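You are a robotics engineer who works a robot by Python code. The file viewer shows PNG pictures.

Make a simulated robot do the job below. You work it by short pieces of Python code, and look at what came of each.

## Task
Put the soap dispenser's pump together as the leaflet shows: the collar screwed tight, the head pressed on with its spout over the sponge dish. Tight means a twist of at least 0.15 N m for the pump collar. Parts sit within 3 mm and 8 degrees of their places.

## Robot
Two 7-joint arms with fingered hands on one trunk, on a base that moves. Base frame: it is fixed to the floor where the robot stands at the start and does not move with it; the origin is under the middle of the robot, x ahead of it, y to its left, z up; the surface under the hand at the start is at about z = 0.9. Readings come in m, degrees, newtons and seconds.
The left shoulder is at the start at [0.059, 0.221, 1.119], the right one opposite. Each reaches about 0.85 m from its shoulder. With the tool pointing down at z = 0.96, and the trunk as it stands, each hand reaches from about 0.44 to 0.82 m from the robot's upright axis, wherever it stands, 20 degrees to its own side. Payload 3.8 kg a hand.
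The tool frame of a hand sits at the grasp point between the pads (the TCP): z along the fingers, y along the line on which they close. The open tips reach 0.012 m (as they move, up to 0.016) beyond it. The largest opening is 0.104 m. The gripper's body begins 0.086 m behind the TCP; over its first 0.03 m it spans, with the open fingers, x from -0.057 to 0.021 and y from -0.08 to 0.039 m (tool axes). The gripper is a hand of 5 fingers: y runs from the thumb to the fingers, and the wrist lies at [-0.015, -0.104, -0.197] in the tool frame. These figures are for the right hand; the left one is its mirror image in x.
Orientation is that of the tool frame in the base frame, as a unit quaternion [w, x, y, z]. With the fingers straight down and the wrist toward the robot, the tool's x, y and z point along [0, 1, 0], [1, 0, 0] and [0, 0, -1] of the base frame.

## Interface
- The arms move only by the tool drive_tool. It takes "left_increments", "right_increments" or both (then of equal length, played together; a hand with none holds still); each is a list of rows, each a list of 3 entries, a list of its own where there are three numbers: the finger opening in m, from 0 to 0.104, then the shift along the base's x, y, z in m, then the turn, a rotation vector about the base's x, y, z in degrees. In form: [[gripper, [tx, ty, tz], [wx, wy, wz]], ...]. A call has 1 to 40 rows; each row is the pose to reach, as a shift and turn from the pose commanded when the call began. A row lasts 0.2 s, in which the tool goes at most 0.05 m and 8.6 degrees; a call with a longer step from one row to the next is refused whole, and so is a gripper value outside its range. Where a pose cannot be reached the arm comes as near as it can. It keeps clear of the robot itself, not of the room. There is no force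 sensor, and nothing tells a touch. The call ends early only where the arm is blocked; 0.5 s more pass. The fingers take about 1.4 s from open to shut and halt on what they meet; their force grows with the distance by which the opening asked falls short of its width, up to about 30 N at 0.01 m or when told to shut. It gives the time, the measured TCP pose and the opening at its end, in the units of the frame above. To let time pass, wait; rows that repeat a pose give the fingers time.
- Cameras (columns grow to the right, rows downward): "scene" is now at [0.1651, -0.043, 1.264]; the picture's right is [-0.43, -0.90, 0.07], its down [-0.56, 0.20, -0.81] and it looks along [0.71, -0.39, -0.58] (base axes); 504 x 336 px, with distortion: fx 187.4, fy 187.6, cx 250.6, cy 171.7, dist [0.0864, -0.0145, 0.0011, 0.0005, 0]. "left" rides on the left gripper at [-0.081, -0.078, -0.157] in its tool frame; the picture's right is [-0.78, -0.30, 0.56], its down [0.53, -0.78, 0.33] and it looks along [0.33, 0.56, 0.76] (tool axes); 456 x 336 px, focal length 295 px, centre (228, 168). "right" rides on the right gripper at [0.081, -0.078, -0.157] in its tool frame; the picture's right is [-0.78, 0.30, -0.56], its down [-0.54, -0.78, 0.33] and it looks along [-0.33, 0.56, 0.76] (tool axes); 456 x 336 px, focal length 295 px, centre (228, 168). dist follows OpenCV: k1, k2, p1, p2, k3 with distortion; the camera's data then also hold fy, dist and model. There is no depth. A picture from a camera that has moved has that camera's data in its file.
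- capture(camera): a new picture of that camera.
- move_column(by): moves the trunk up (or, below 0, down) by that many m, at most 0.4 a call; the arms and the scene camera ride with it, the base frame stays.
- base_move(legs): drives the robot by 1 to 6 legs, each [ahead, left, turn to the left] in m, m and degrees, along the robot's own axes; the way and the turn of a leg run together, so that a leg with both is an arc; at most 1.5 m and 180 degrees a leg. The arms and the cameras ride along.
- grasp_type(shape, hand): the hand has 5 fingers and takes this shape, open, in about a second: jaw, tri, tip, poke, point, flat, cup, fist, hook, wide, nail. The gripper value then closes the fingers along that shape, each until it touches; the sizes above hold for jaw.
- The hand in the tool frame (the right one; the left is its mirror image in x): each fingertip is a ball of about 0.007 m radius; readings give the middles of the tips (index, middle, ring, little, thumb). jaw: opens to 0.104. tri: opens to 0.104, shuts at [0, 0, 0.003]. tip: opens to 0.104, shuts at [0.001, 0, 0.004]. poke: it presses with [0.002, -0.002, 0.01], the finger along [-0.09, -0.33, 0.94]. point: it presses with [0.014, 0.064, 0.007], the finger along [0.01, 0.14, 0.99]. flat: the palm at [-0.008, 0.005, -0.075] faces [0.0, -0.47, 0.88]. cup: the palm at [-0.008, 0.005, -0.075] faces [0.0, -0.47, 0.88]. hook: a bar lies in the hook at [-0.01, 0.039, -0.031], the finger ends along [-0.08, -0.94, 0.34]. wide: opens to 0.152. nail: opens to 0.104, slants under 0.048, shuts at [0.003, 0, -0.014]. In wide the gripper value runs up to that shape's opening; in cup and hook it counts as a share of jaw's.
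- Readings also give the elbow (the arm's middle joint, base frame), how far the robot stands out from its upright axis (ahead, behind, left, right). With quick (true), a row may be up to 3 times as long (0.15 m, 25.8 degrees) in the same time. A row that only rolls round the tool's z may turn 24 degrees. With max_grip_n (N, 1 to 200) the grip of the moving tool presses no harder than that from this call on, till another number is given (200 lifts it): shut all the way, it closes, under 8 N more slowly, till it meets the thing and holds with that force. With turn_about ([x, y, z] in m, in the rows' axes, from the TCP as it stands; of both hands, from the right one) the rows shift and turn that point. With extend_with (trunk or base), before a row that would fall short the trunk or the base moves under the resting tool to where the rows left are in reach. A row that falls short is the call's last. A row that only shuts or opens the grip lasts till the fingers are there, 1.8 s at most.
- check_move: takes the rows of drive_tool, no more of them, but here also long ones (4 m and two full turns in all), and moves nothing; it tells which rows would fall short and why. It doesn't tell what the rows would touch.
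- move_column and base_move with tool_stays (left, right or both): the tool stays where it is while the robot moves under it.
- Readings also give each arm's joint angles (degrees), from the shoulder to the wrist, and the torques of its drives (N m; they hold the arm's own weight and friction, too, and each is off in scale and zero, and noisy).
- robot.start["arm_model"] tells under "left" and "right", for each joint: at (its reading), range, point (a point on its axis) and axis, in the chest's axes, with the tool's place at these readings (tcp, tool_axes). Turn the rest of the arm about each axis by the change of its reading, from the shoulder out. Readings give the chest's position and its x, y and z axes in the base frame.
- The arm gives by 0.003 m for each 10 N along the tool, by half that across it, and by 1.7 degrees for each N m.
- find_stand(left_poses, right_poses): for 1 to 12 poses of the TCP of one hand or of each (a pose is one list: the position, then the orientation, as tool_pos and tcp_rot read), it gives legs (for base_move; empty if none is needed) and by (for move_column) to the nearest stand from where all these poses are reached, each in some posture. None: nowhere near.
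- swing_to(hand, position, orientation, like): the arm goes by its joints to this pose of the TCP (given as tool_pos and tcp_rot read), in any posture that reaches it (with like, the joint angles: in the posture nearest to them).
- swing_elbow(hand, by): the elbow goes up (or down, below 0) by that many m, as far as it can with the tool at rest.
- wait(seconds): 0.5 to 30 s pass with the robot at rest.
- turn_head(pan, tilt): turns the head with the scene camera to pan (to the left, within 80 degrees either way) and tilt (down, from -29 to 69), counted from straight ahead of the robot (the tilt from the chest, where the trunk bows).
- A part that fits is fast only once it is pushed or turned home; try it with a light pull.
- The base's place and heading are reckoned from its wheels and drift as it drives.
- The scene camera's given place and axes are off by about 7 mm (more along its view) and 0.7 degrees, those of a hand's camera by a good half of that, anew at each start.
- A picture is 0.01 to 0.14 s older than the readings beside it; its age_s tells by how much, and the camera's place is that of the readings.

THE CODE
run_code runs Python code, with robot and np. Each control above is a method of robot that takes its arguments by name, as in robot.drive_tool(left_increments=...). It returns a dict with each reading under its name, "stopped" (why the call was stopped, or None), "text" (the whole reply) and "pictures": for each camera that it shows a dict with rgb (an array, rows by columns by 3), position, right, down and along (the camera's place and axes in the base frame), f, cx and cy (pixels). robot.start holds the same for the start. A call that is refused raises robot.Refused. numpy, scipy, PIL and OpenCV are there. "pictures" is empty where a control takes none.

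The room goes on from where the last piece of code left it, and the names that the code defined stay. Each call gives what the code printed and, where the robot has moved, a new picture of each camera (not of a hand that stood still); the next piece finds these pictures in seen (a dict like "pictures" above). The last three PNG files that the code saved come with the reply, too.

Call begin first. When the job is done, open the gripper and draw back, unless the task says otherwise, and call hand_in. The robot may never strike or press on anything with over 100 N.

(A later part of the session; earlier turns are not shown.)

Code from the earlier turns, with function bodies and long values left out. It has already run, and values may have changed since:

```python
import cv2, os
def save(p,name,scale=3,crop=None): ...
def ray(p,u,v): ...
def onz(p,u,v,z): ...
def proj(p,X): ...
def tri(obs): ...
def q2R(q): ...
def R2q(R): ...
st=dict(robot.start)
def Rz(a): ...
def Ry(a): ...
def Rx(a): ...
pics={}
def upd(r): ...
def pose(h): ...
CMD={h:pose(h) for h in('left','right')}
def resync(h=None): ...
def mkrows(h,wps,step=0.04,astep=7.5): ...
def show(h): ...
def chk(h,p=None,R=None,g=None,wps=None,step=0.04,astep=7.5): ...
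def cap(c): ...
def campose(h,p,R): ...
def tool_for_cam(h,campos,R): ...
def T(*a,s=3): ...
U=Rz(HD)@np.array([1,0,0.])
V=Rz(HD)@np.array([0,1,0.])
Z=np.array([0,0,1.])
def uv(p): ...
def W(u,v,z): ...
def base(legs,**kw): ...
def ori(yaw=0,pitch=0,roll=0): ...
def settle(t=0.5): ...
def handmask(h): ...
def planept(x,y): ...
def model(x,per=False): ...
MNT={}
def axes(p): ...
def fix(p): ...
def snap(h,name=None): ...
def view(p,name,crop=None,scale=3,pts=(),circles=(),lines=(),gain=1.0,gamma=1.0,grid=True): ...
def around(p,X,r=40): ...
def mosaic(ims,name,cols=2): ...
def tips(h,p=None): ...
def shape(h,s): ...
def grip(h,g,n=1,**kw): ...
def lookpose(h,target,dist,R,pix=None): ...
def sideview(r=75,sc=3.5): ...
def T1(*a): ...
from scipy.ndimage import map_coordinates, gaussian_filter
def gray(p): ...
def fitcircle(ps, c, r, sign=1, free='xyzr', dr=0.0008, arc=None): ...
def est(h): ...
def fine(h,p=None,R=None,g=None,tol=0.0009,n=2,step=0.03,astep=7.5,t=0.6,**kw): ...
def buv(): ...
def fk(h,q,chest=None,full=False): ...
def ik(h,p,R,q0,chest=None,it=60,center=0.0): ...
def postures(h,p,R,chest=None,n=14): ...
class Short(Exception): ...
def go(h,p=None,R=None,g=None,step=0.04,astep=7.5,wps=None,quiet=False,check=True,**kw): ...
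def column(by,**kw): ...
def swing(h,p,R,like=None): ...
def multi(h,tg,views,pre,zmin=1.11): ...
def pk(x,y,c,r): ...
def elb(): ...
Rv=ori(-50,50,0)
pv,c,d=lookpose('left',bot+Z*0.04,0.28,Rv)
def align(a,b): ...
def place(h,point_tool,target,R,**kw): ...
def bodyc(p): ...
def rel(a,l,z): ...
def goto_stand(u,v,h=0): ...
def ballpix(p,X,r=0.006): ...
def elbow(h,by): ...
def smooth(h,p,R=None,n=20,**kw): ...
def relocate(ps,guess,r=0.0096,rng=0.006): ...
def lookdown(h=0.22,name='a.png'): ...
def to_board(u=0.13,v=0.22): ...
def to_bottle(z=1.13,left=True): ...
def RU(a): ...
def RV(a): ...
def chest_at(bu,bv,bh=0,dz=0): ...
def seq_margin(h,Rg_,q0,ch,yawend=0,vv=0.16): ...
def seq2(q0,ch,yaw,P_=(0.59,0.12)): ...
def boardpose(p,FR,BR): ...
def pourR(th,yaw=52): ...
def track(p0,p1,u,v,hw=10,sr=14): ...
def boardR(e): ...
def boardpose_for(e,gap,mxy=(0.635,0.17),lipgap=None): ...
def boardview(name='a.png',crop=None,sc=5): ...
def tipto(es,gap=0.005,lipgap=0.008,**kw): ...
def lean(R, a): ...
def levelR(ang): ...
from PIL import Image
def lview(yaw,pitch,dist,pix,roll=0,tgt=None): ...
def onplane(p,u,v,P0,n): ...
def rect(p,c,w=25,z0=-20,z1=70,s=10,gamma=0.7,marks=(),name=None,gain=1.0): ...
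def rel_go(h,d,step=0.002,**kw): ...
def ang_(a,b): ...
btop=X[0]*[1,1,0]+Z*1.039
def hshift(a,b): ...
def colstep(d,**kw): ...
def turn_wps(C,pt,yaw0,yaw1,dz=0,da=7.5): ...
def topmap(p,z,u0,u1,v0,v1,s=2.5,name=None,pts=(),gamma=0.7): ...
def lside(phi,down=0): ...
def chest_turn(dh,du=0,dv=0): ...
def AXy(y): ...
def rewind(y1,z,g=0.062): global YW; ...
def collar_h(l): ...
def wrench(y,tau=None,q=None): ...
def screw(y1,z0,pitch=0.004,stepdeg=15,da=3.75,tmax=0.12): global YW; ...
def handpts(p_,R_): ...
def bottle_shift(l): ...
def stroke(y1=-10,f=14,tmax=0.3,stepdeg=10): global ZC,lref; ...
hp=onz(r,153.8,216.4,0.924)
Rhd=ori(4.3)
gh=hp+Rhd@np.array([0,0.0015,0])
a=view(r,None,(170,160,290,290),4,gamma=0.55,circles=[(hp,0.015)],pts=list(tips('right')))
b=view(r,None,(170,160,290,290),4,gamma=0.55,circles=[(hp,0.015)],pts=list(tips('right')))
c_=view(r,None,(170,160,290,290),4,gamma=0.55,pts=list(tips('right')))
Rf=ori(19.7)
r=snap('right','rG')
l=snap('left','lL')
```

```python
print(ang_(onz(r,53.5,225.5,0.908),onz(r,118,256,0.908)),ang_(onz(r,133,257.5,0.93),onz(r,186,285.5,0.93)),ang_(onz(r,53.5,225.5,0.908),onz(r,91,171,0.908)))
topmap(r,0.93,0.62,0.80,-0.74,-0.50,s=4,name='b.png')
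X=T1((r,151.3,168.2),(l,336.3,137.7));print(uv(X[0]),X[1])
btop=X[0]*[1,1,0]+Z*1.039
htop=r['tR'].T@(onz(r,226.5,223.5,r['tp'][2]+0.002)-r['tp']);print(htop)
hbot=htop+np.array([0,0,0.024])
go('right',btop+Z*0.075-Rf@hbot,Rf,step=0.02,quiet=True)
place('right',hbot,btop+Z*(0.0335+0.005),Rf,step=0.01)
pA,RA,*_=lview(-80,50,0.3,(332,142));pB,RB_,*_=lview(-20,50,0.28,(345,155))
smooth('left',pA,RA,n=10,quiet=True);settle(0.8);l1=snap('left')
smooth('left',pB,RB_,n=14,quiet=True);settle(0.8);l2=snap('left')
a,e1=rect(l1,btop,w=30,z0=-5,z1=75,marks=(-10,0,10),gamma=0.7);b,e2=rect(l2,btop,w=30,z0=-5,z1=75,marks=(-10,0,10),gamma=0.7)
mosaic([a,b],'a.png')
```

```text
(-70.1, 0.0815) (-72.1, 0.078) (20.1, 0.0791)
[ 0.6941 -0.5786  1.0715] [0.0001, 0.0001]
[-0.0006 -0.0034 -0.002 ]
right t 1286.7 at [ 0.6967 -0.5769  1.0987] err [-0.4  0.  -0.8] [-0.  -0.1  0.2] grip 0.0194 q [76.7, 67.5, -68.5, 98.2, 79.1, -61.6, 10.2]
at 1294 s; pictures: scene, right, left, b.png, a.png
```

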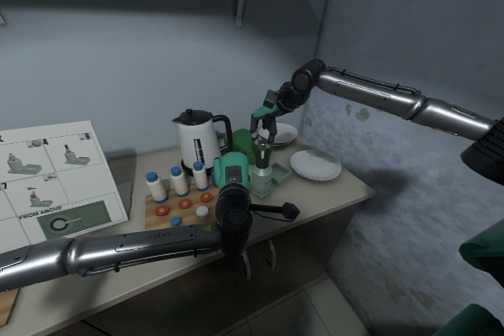

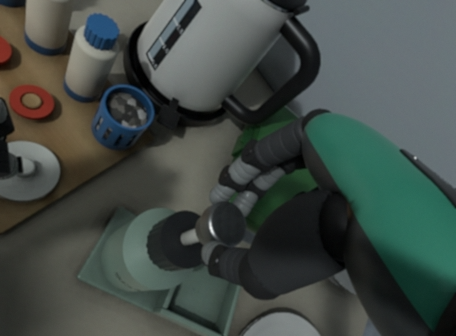

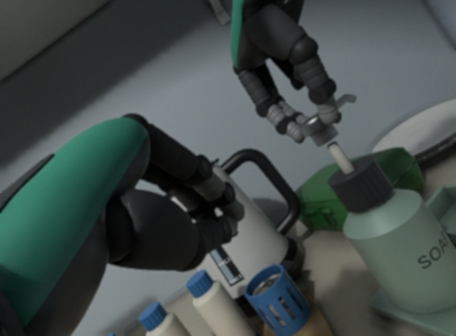

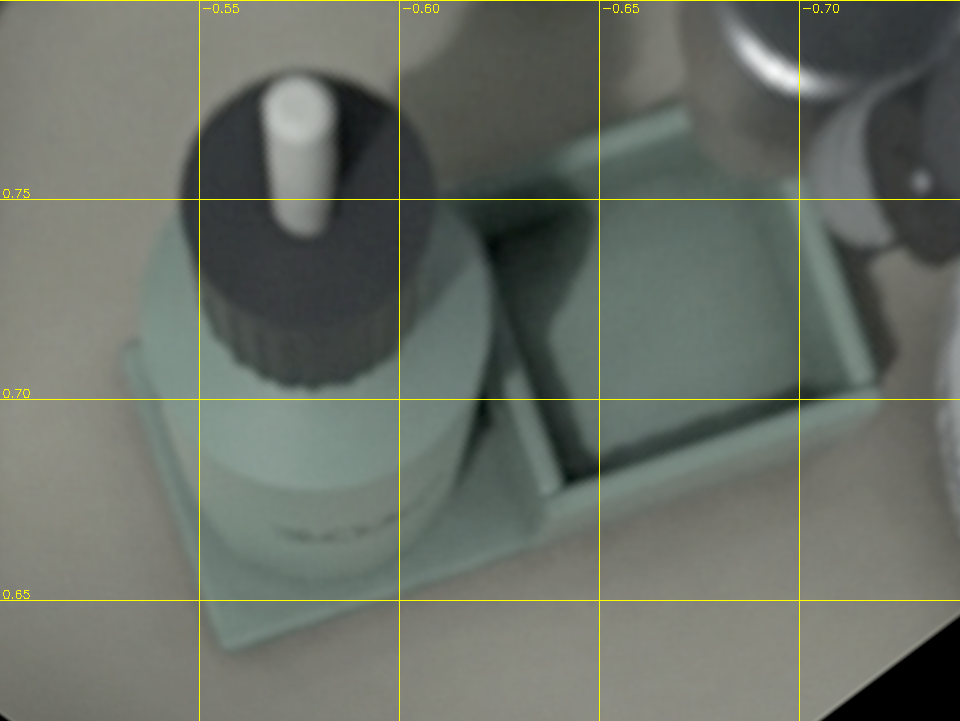

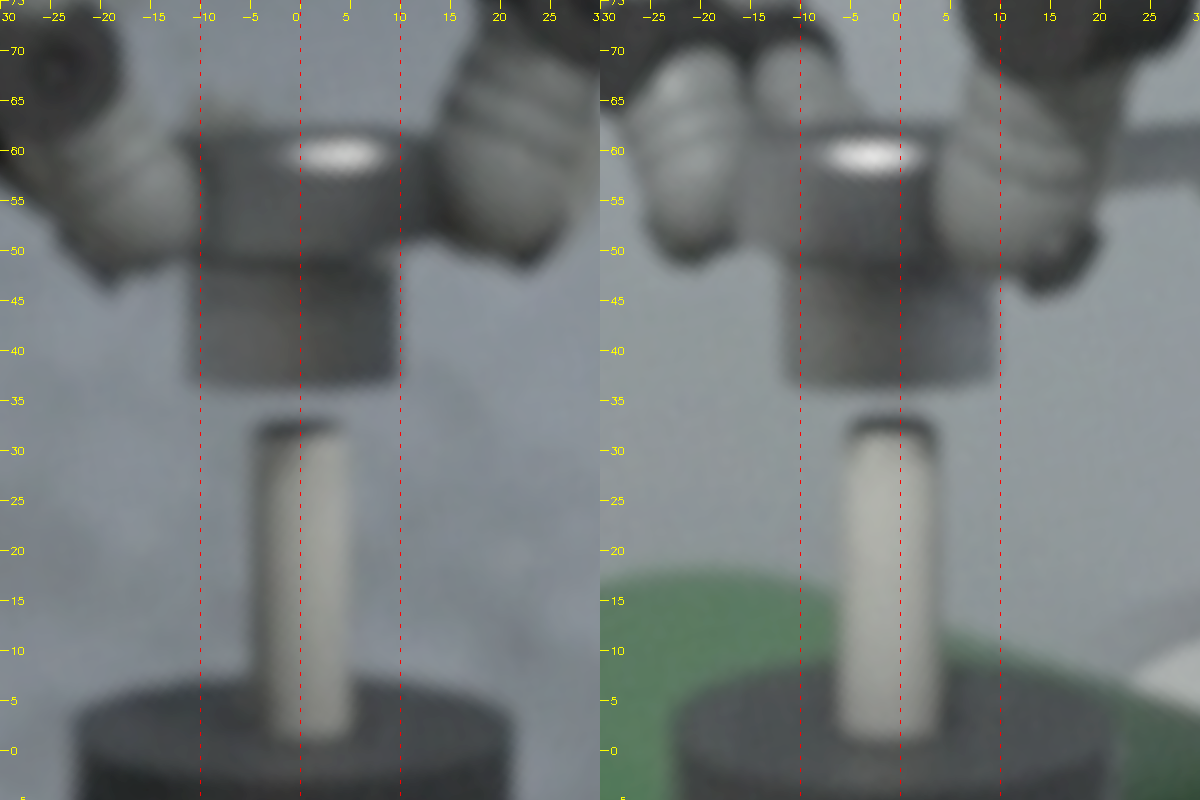

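```python
rel_go('right',hshift(0.4,0.2)-Z*0.002,step=0.001)
T0=[]
for i in range(4): settle(0.5);T0.append(st['right_joint torques'])
T0=np.mean(T0,0)
def force(n=2):
    T=[]
    for i in range(n): settle(0.5);T.append(st['right_joint torques'])
    q=np.array(st['right_joint angles']);P_,R_,pts_,axs_=fk('right',q,full=True);c=P_+R_@(htop+[0,0,0.006])
    J=np.c_[np.cross(axs_,c-pts_),axs_];d=np.mean(T,0)-T0;sg=np.array([.35,.35,.35,.3,.05,.05,.03]);pr=np.array([50,50,50,0.08,0.08,0.1])
    A=np.vstack([J/sg[:,None],np.diag(1/pr)]);b=np.r_[d/sg,np.zeros(6)]
    return np.linalg.lstsq(A,b,rcond=None)[0]
def hstep(d,step=0.001):
    if np.linalg.norm(d)>0: rel_go('right',d,step=step)
    w=force();r=snap('right');l=snap('left')
    print('neck bottom',(uv(r['tp']+r['tR']@hbot-btop)*1000).round(1),'cmd-meas z',round((CMD['right'][0]-r['tp'])[2]*1000,1),'F',uv(w[:3]).round(1),'g',st['right_grip_width'])
    return rect(l,btop,w=25,z0=-5,z1=70,s=8,marks=(-10,0,10),gamma=0.7)[0],w
ims=[]
for k in range(3):
    im,w=hstep(-Z*0.003);ims.append(im)
    if w[2]<-5: break
mosaic(ims,'a.png',cols=3)
```

```text
neck bottom [-1.   0.3 35.6] cmd-meas z -2.1 F [ 0.1 -0.   0.1] g 0.0197
neck bottom [-1.1  0.5 32. ] cmd-meas z -1.5 F [-0.5  0.1 -0.8] g 0.0196
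neck bottom [-1.8  0.5 30.6] cmd-meas z -3.1 F [-1.4 -0.2 -2.1] g 0.0218
at 1303 s; pictures: scene, right, a.png
```

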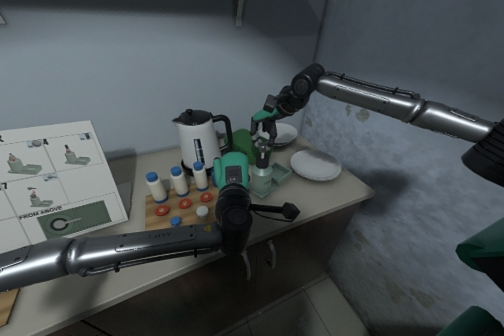

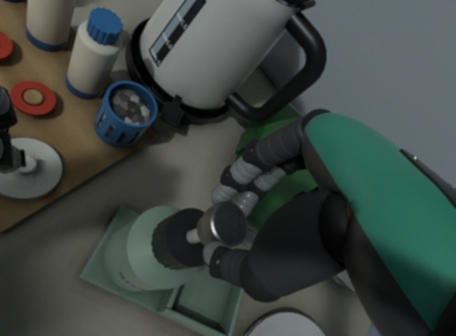

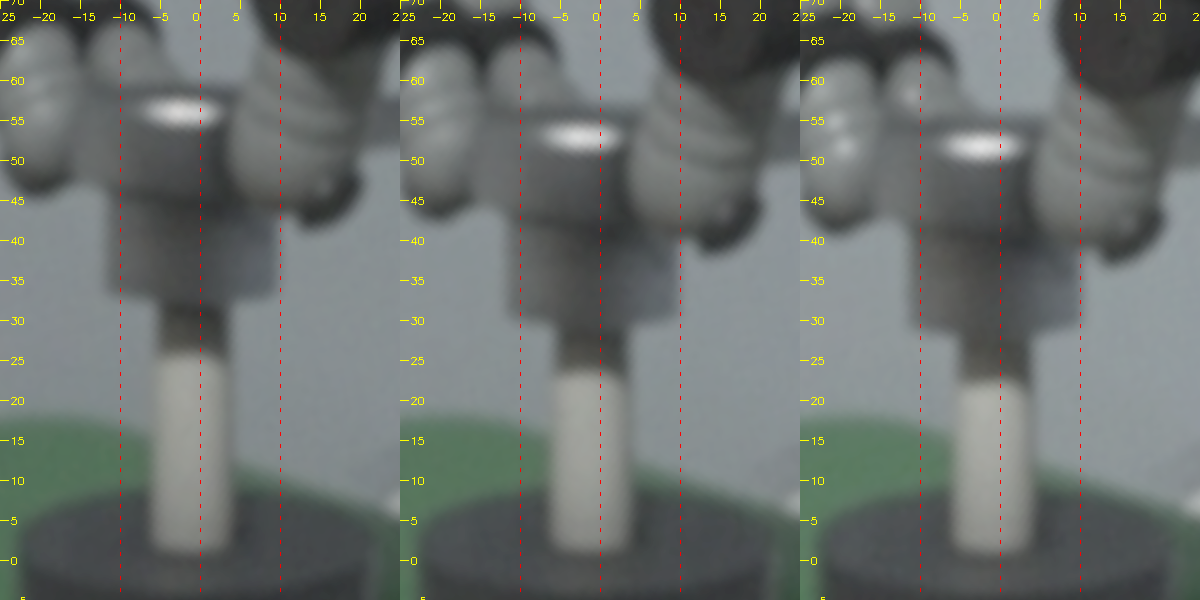

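```python
grip('right',0.0,1,max_grip_n=16)
ims=[]
for k in range(3):
    im,w=hstep(-Z*0.0025+(U*0.0005 if k==0 else 0));ims.append(im)
    if w[2]<-9: break
mosaic(ims,'a.png',cols=3)
```

```text
right grip 0.0208 [[0.0088, 0.0144, 0.0048], [-0.0081, 0.016, 0.0031], [-0.0249, -0.0047, -0.0647], [-0.0372, -0.0058, -0.0696], [0.0002, -0.021, 0.0023]] None
neck bottom [ 0.   0.6 27. ] cmd-meas z -2.0 F [-0.5 -0.5 -2.7] g 0.0197
neck bottom [-1.4  0.3 27.6] cmd-meas z -5.1 F [-1.2 -0.4 -3.6] g 0.0199
neck bottom [-2.   0.6 26.4] cmd-meas z -6.4 F [-1.1 -0.6 -6. ] g 0.0199
at 1309 s; pictures: scene, right, a.png
```

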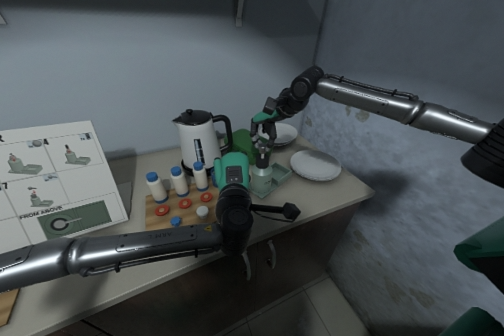

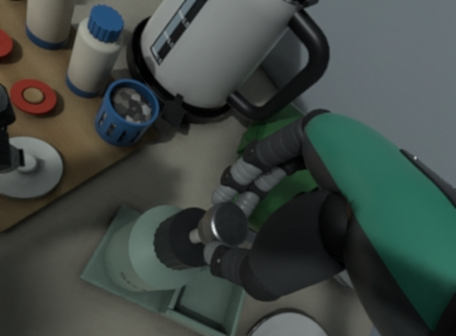

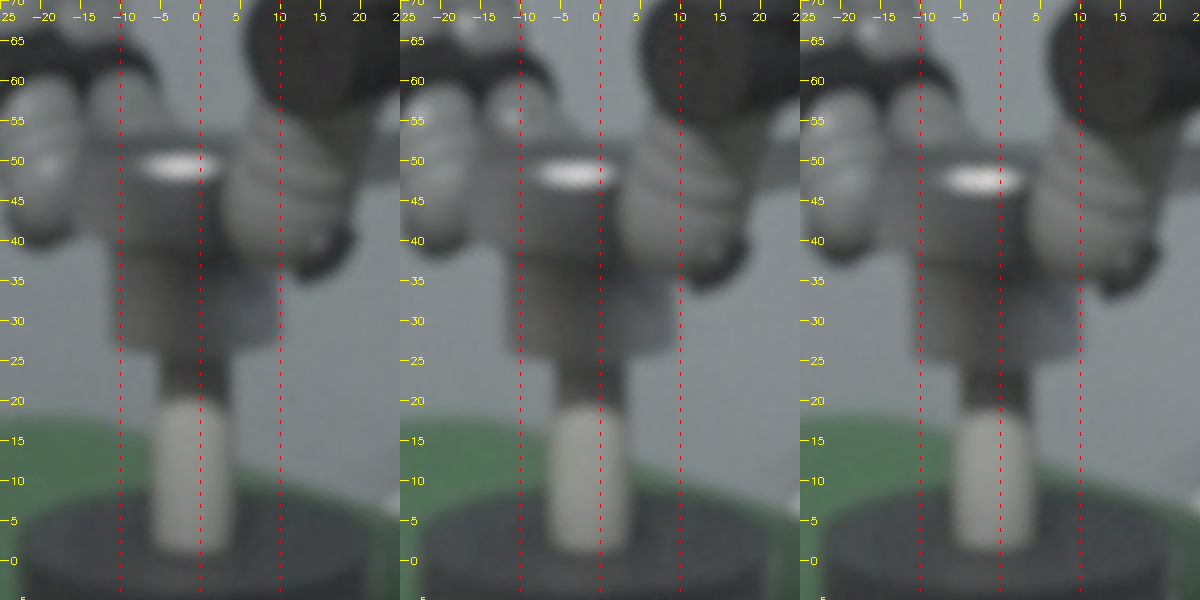

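```python
ims=[]
for k in ('leaf1','leaf2','leaf3','leaf4'):
    ims.append(view(pics[k],None,scale=1.3 if False else 1,grid=True))
mosaic(ims,'a.png')
print(st['right_joint torques'],T0.round(2))
```

```text
[7.35, 2.3, 3.86, -0.13, -0.18, -0.15, 0.04] [11.09  1.82  6.34  0.02 -0.2   0.74  0.1 ]
at 1309 s; pictures: a.png
```

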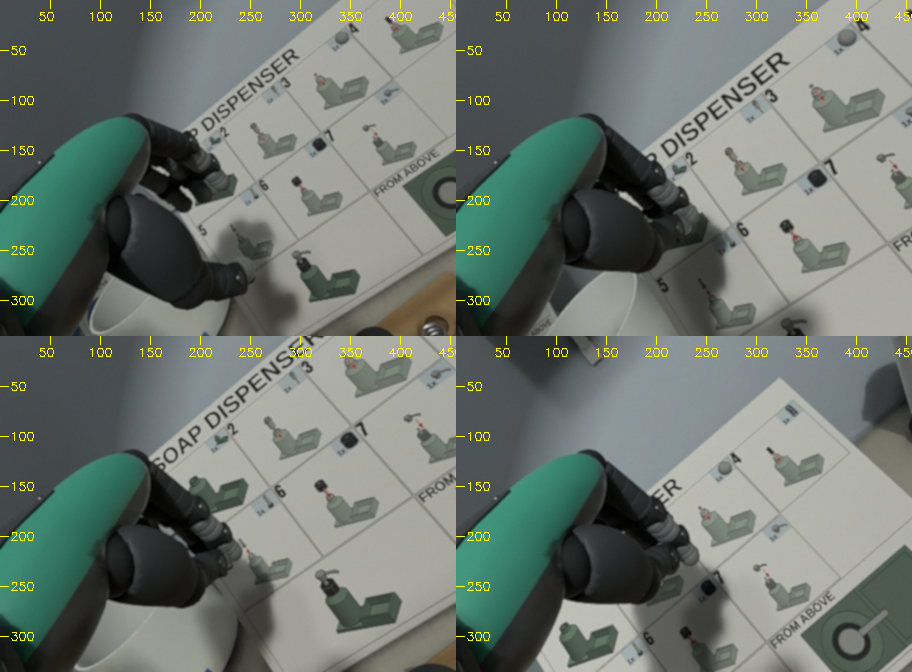

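```python
p=pics['leaf3'];im=p['rgb']
# homography from panel grid corners seen in leaf3
crop=im[215:310,300:415];big=cv2.resize(crop,None,fx=9,fy=9,interpolation=cv2.INTER_CUBIC)
M=cv2.getRotationMatrix2D((big.shape[1]/2,big.shape[0]/2),-30,1);big=cv2.warpAffine(big,M,(big.shape[1],big.shape[0]),flags=cv2.INTER_CUBIC)
Image.fromarray((255*(big/255.)**0.7).astype(np.uint8)).save('a.png')
```

```text
at 1309 s; pictures: a.png
```

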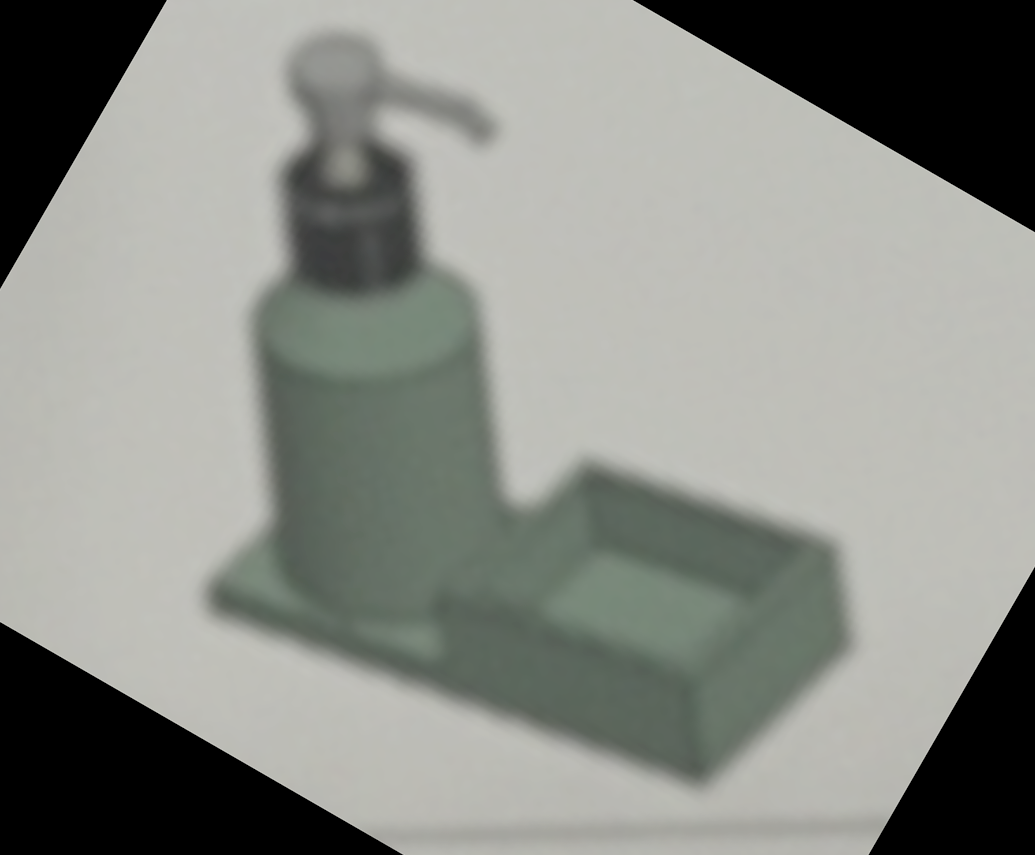

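```python
grip('right',0.0,1,max_grip_n=28)
ims=[]
for k in range(3):
    im,w=hstep(-Z*0.0025+(U*0.0007 if k==0 else 0));ims.append(im)
    if w[2]<-18: break
mosaic(ims,'a.png',cols=3)
```

```text
right grip 0.0183 [[0.0084, 0.0154, 0.0041], [-0.0104, 0.0162, 0.0033], [-0.0249, -0.0047, -0.0647], [-0.0372, -0.0058, -0.0696], [-0.0012, -0.0201, 0.002]] None
neck bottom [-0.3  0.8 24.5] cmd-meas z -7.0 F [-0.5 -0.8 -8.1] g 0.018
neck bottom [ 0.8  0.9 20.9] cmd-meas z -5.9 F [ 0.6 -0.8 -7.3] g 0.018
neck bottom [ 0.   0.3 19.9] cmd-meas z -7.4 F [ 0.2 -1.3 -8.5] g 0.018
at 1315 s; pictures: scene, right, a.png
```

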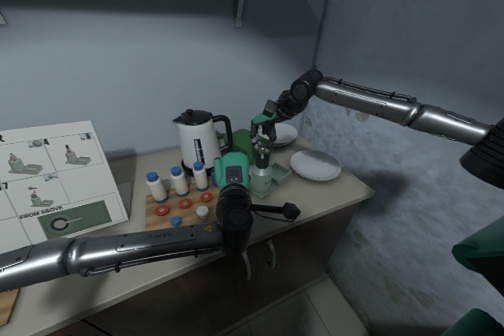

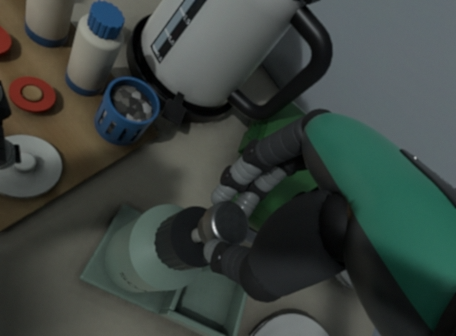

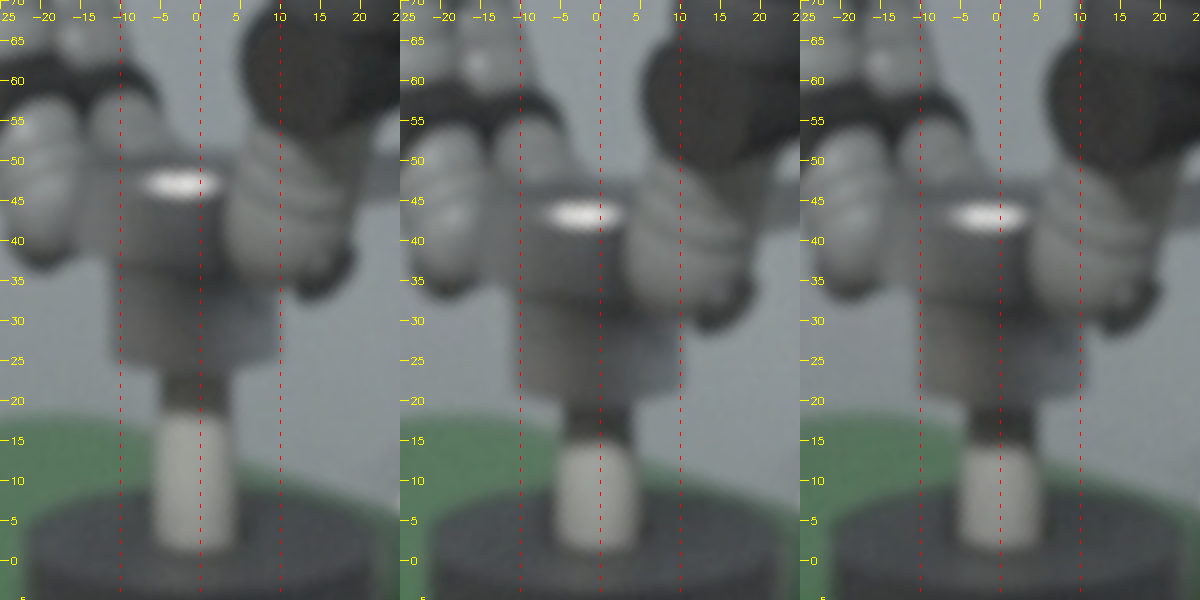

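```python
ims=[]
for k in range(3):
    im,w=hstep(-Z*0.002);ims.append(im)
    if w[2]<-16: break
mosaic(ims,'a.png',cols=3)
```

```text
neck bottom [-0.3  0.8 20.9] cmd-meas z -10.4 F [  0.5  -0.5 -12. ] g 0.0183
neck bottom [-0.3  1.5 21. ] cmd-meas z -12.5 F [ -0.4  -1.  -12.5] g 0.0183
neck bottom [-0.3 -0.3 20.5] cmd-meas z -14.0 F [ -0.3  -0.4 -14.3] g 0.0179
at 1320 s; pictures: scene, a.png
```

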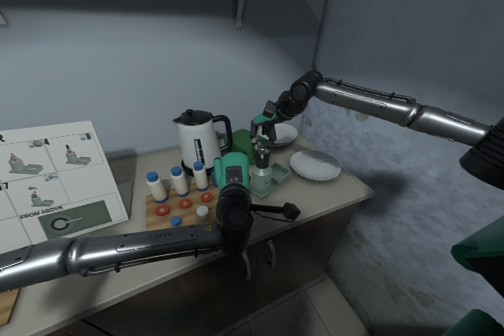

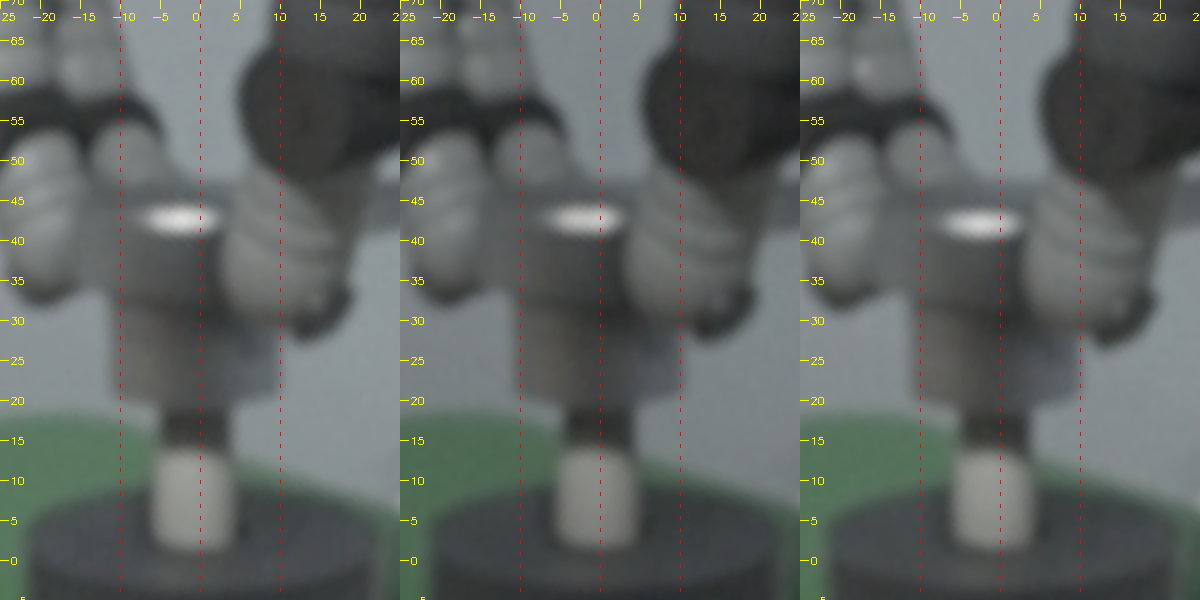

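```python
ims=[]
im,w=hstep(Z*0.008,step=0.002)
im,w=hstep(Z*0.0045,step=0.0015);ims.append(im)
for k in range(3):
    im,w=hstep(Z*0.0015);ims.append(im)
    if w[2]>2.0: break
mosaic(ims[:1]+ims[-2:],'a.png',cols=3)
```

```text
neck bottom [ 0.   0.5 20.9] cmd-meas z -6.5 F [-1.3 -0.8 -6.2] g 0.0182
neck bottom [ 0.7  0.3 21.9] cmd-meas z -2.9 F [ 1.  -0.5 -2.1] g 0.0173
neck bottom [ 0.8 -0.8 21.8] cmd-meas z -1.4 F [ 0.4 -0.6  0.1] g 0.0173
neck bottom [ 0.9 -1.4 22.3] cmd-meas z -0.4 F [ 0.5 -0.3 -0.1] g 0.0173
neck bottom [ 0.4  1.  24.5] cmd-meas z -1.0 F [-0.3 -0.2  0.2] g 0.0172
at 1329 s; pictures: scene, right, a.png
```

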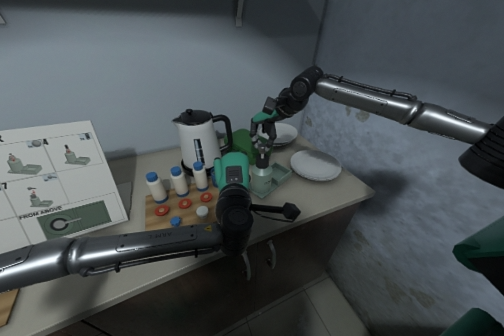

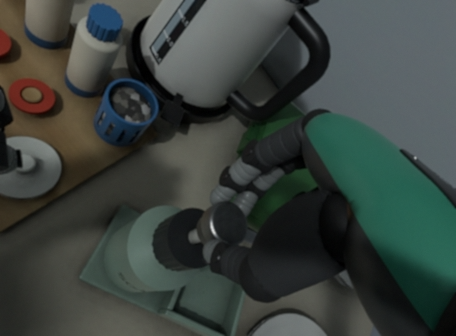

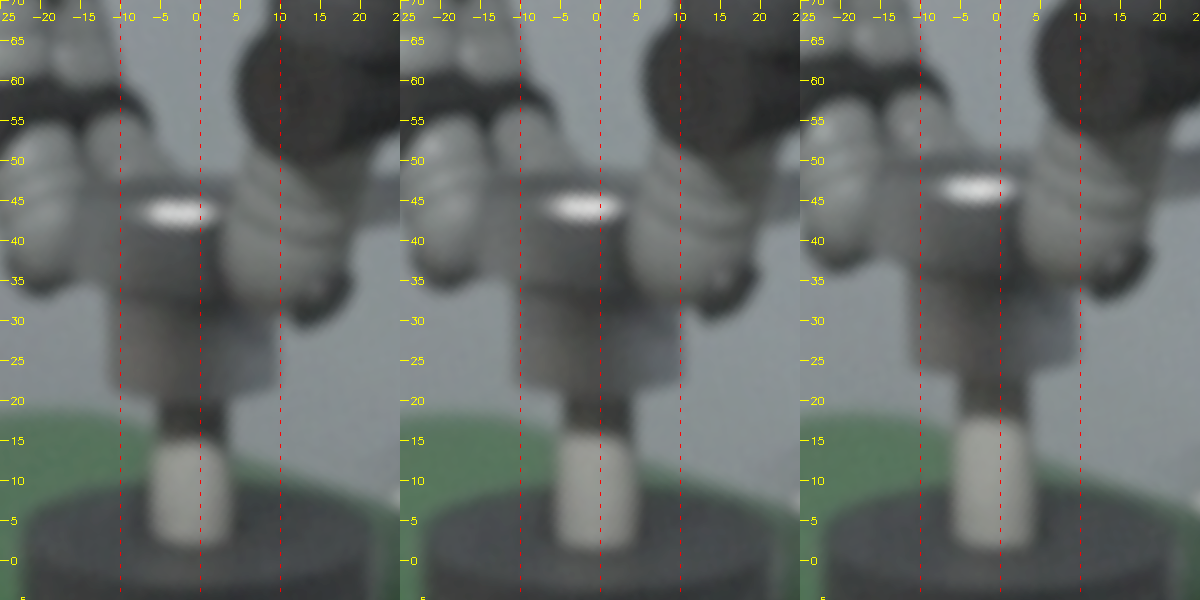

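```python
ims=[]
for k in range(6):
    im,w=hstep(Z*0.0015);ims.append(im)
    if w[2]>1.8: break
mosaic(ims[-3:],'a.png',cols=3)
```

```text
neck bottom [ 1.2  0.2 26.2] cmd-meas z -1.2 F [ 0.5 -0.6 -0.2] g 0.0177
neck bottom [-0.1  0.6 27. ] cmd-meas z -0.6 F [-0.  -0.5  0. ] g 0.0178
neck bottom [ 0.3  1.  29.4] cmd-meas z -1.4 F [ 2.1 -1.4  2.5] g 0.0171
at 1335 s; pictures: scene, right, a.png
```

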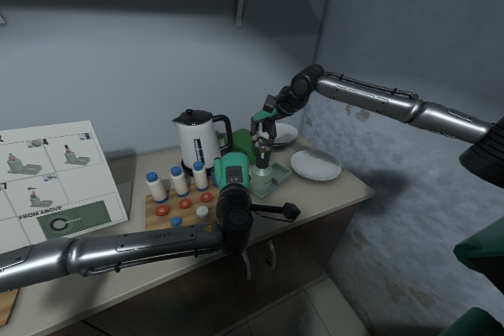

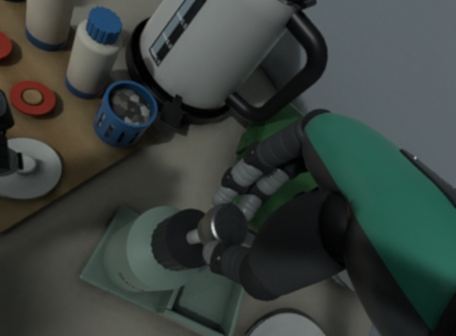

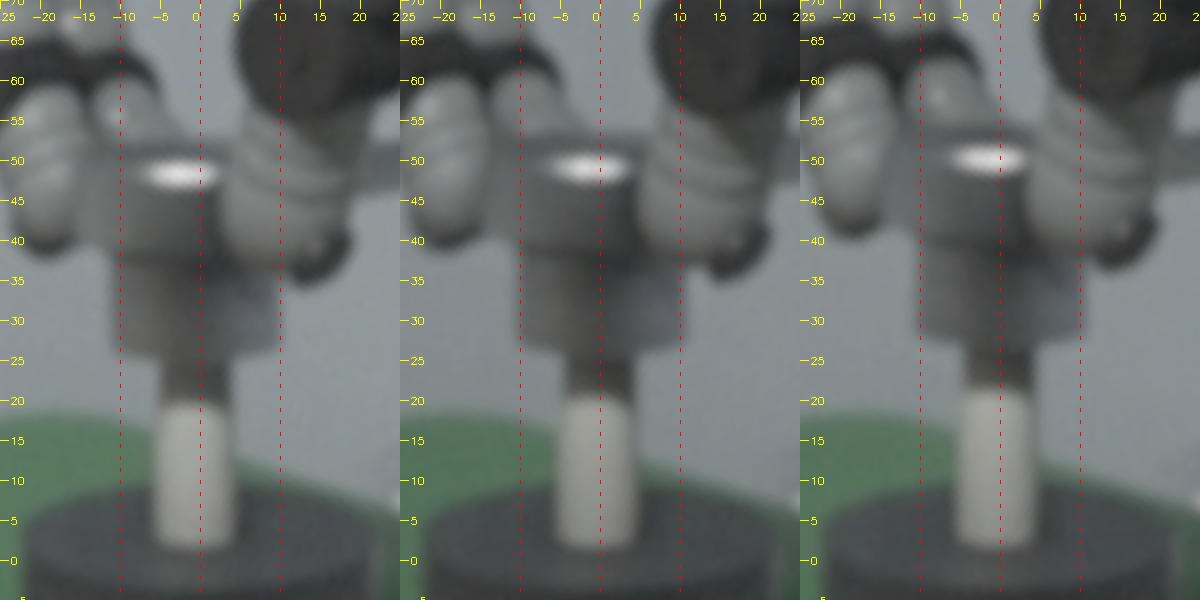

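```python
ims=[]
im,w=hstep(-Z*0.004,step=0.0015);ims.append(im)
im,w=hstep(-Z*0.004,step=0.0015);ims.append(im)
im,w=hstep(-Z*0.004,step=0.0015);ims.append(im)
mosaic(ims,'a.png',cols=3)
```

```text
neck bottom [ 0.3 -0.9 26. ] cmd-meas z -2.0 F [-0.4 -0.8  0.5] g 0.0178
neck bottom [-0.1  0.2 21.5] cmd-meas z -1.5 F [ 0.3 -1.4 -1.8] g 0.0169
neck bottom [-0.1 -0.1 21.5] cmd-meas z -5.5 F [-0.5 -2.  -5.3] g 0.0181
at 1341 s; pictures: scene, right, a.png
```

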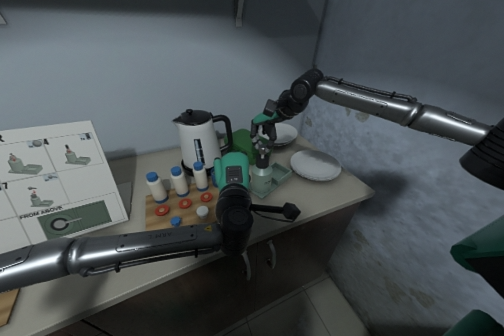

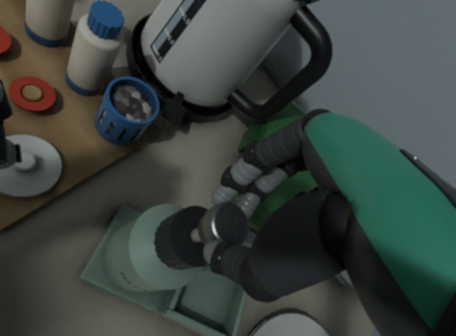

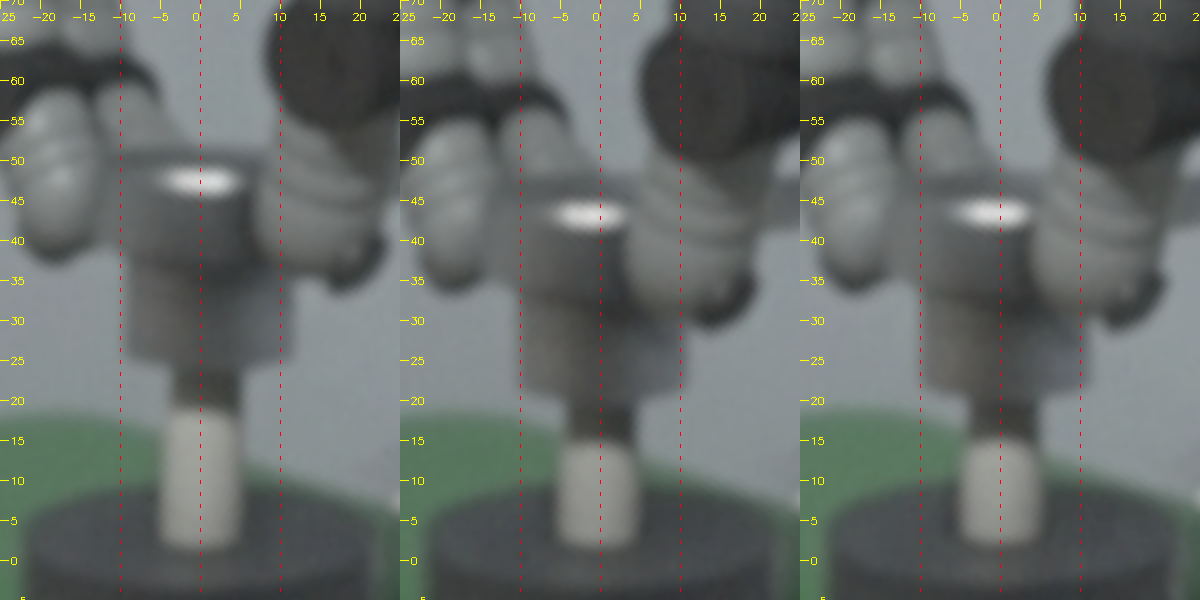

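```python
rel_go('right',Z*0.003+V*0.0006,step=0.0015)
for f in (12,5,2): grip('right',0.0,2,max_grip_n=f)
grip('right',0.046,2);settle(0.6)
rel_go('right',Z*0.03,step=0.006);rel_go('right',Z*0.05,step=0.015)
grip('right',0.05,1,max_grip_n=200)
settle(0.5);l2=snap('left','finB')
Rt=ori(-15,-8,12);pt=btop+Z*0.30+U*0.005-V*0.02-Rt@MNT['right'][0];print(uv(pt))
smooth('right',pt,Rt,n=12);settle(0.8)
r=snap('right','finTop')
view(r,'b.png',(60,190,260,336),5,gamma=0.65)
rect(l2,btop,w=70,z0=-50,z1=60,s=7,gamma=0.7,name='a.png',marks=(0,));
```

```text
right grip 0.0185 [[0.0085, 0.0134, 0.0043], [-0.0079, 0.0163, 0.0034], [-0.0249, -0.0047, -0.0647], [-0.0372, -0.0058, -0.0696], [-0.0027, -0.0208, 0.0027]] None
right grip 0.0211 [[0.0078, 0.014, 0.0049], [-0.0079, 0.0163, 0.0034], [-0.0249, -0.0047, -0.0647], [-0.0372, -0.0058, -0.0696], [0.0002, -0.0211, 0.0035]] None
right grip 0.0214 [[0.009, 0.0154, 0.0044], [-0.0088, 0.0153, 0.0034], [-0.025, -0.0062, -0.0612], [-0.0359, -0.0069, -0.066], [-0.0022, -0.0232, 0.0028]] None
right grip 0.0455 [[0.0097, 0.03, 0.0041], [-0.0071, 0.03, 0.0038], [-0.0249, -0.0068, -0.0542], [-0.0355, -0.0079, -0.0616], [0.0005, -0.0306, 0.0032]] None
right grip 0.0491 [[0.0084, 0.0321, 0.0043], [-0.0081, 0.032, 0.0046], [-0.0249, -0.0068, -0.0542], [-0.0355, -0.0079, -0.0616], [-0.0002, -0.0323, 0.0028]] None
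[ 0.7379 -0.6567  1.16  ]
right t 1353.4 pos [ 0.4916 -0.8551  1.1612] err mm [-1.3  0.9  1.2] rot err [0.  0.3 0. ] grip 0.0491 q [87.8, 61.1, -69.3, 77.2, 78.5, -75.9, 34.1]
at 1354 s; pictures: scene, right, b.png, a.png
```

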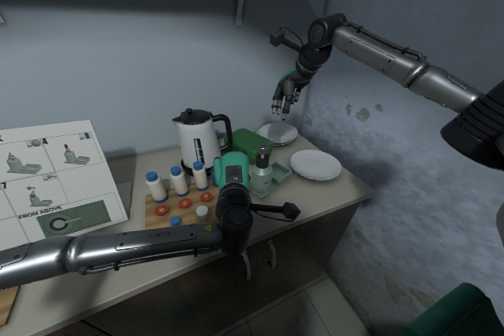

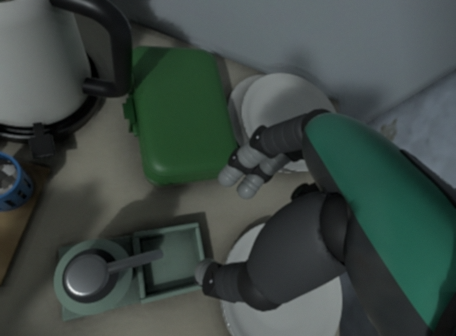

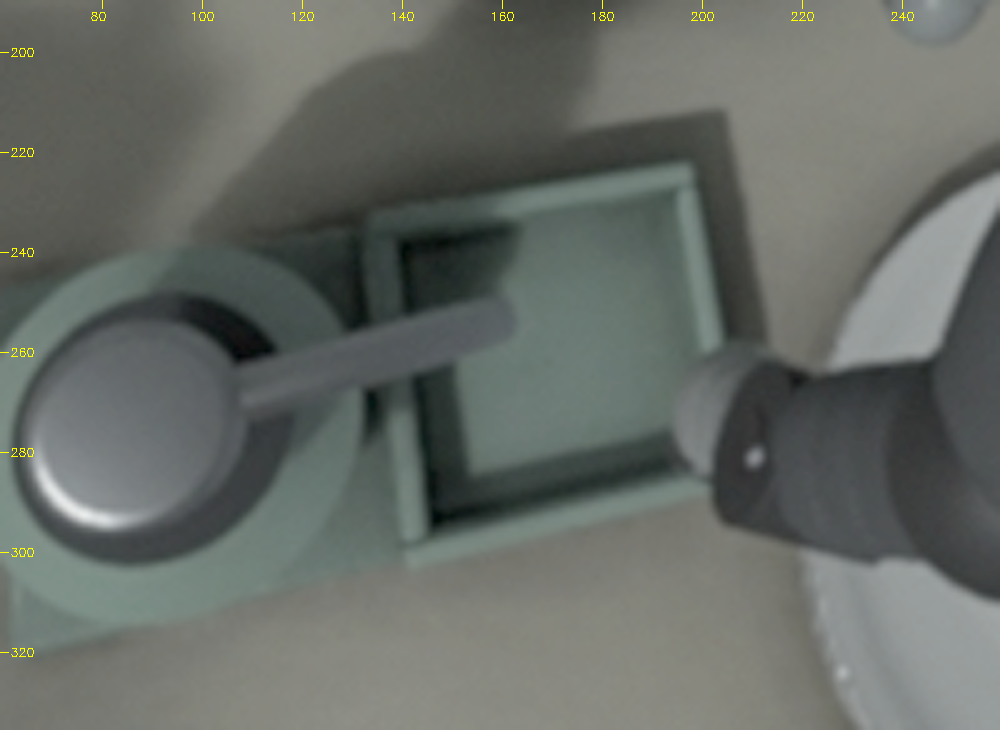

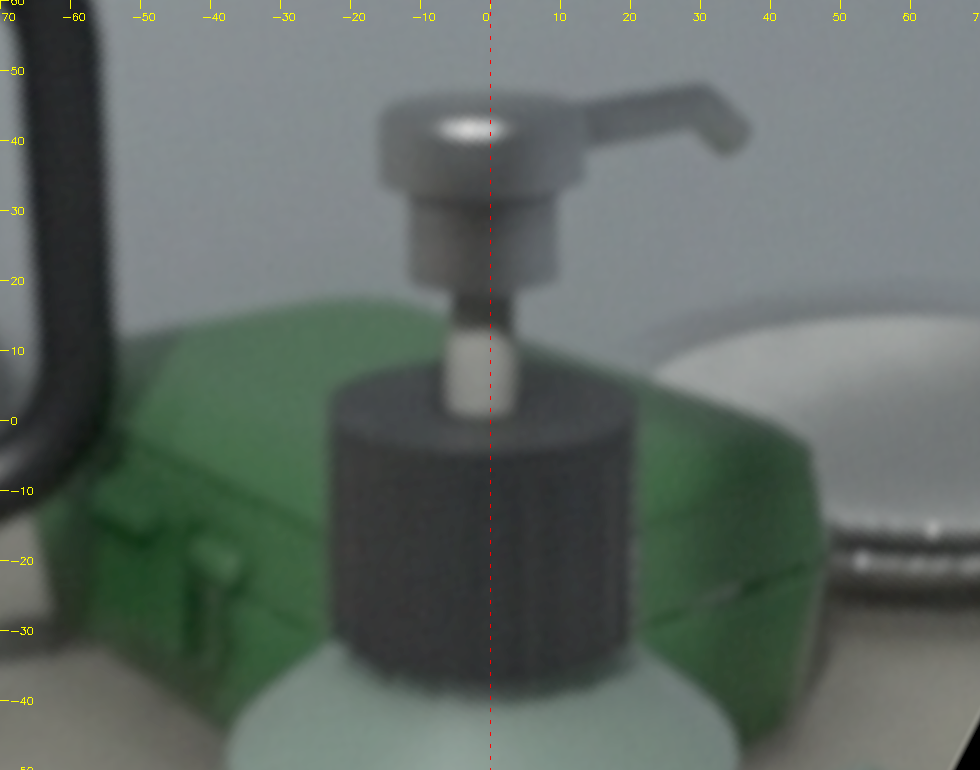

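```python
def edge_heading(p,a,b,z,off,hw=0.003):
    A,B=onz(p,*a,z),onz(p,*b,z);d=(B-A)/np.linalg.norm(B-A);n=np.cross(Z,d);g=gray(p);out=[]
    for t in np.linspace(0,1,14):
        ss=np.linspace(-hw,hw,41);P=A+(B-A)*t+n*off+ss[:,None]*n
        v=map_coordinates(g,proj(p,P).T[::-1],order=1);dv=np.abs(np.gradient(np.convolve(v,np.ones(5)/5,'same')))[5:-5]
        k=np.argmax(dv);out.append(uv(P[5+k]))
    o=np.array(out)[:,:2];dd=np.linalg.svd(o-o.mean(0))[2][0];dd*=-np.sign(dd[1])
    return round(float(np.degrees(np.arctan2(dd[1],dd[0]))),1)
print('spout',ang_(onz(r,110,267.3,1.080),onz(r,148,256.7,1.080)),'from centre',ang_(onz(r,86.5,274,1.083),onz(r,148,256.7,1.081)))
print('dish far',ang_(onz(r,134,232.3,0.93),onz(r,198,222,0.93)),edge_heading(r,(140,231.3),(195,222.4),0.93,0))
print('dish near',ang_(onz(r,141,303,0.93),onz(r,200,289.5,0.93)),edge_heading(r,(144,302.3),(196,290.3),0.93,0))
print('bottle->dish centre',ang_(onz(r,89.5,276,1.042),(onz(r,134,232.3,0.93)+onz(r,198,222,0.93)+onz(r,141,303,0.93)*2+onz(r,198,222,0.93)-onz(r,134,232.3,0.93))/4))
a=topmap(r,1.080,0.66,0.74,-0.66,-0.55,s=6);b=topmap(r,0.93,0.63,0.80,-0.74,-0.51,s=2.83);mosaic([a,b],'a.png')
```

```text
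spout (-66.5, 0.0294) from centre (-66.3, 0.0458)
dish far (-71.1, 0.0873) -71.0
dish near (-72.3, 0.0754) -72.0
bottle->dish centre (-70.2, 0.0912)
at 1354 s; pictures: a.png
```

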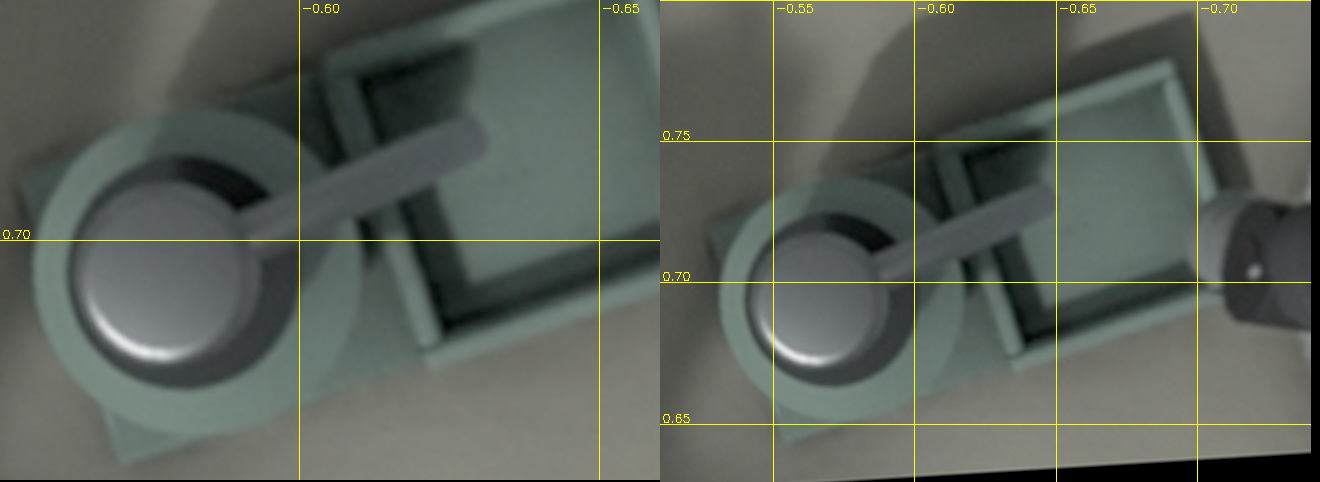

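```python
Rq=ori(23.5);hz=1.0845
hc=btop*[1,1,0]+Z*hz
smooth('right',hc+Z*0.05-Rq@htop,Rq,n=12,quiet=True)
r=fine('right',hc+Z*0.02-Rq@htop,Rq,n=1,step=0.01)
view(r,'a.png',(170,170,270,280),7,gamma=0.6,circles=[(hc,0.015)],pts=list(tips('right')))
```

```text
right t 1359.6 at [ 0.6964 -0.577   1.1026] err [-0.6 -0.3  0.1] [ 0.1 -0.1 -0.2] grip 0.0491 q [77.3, 67.3, -68.2, 97.0, 82.4, -62.0, 5.2]
at 1360 s; pictures: scene, right, a.png
```

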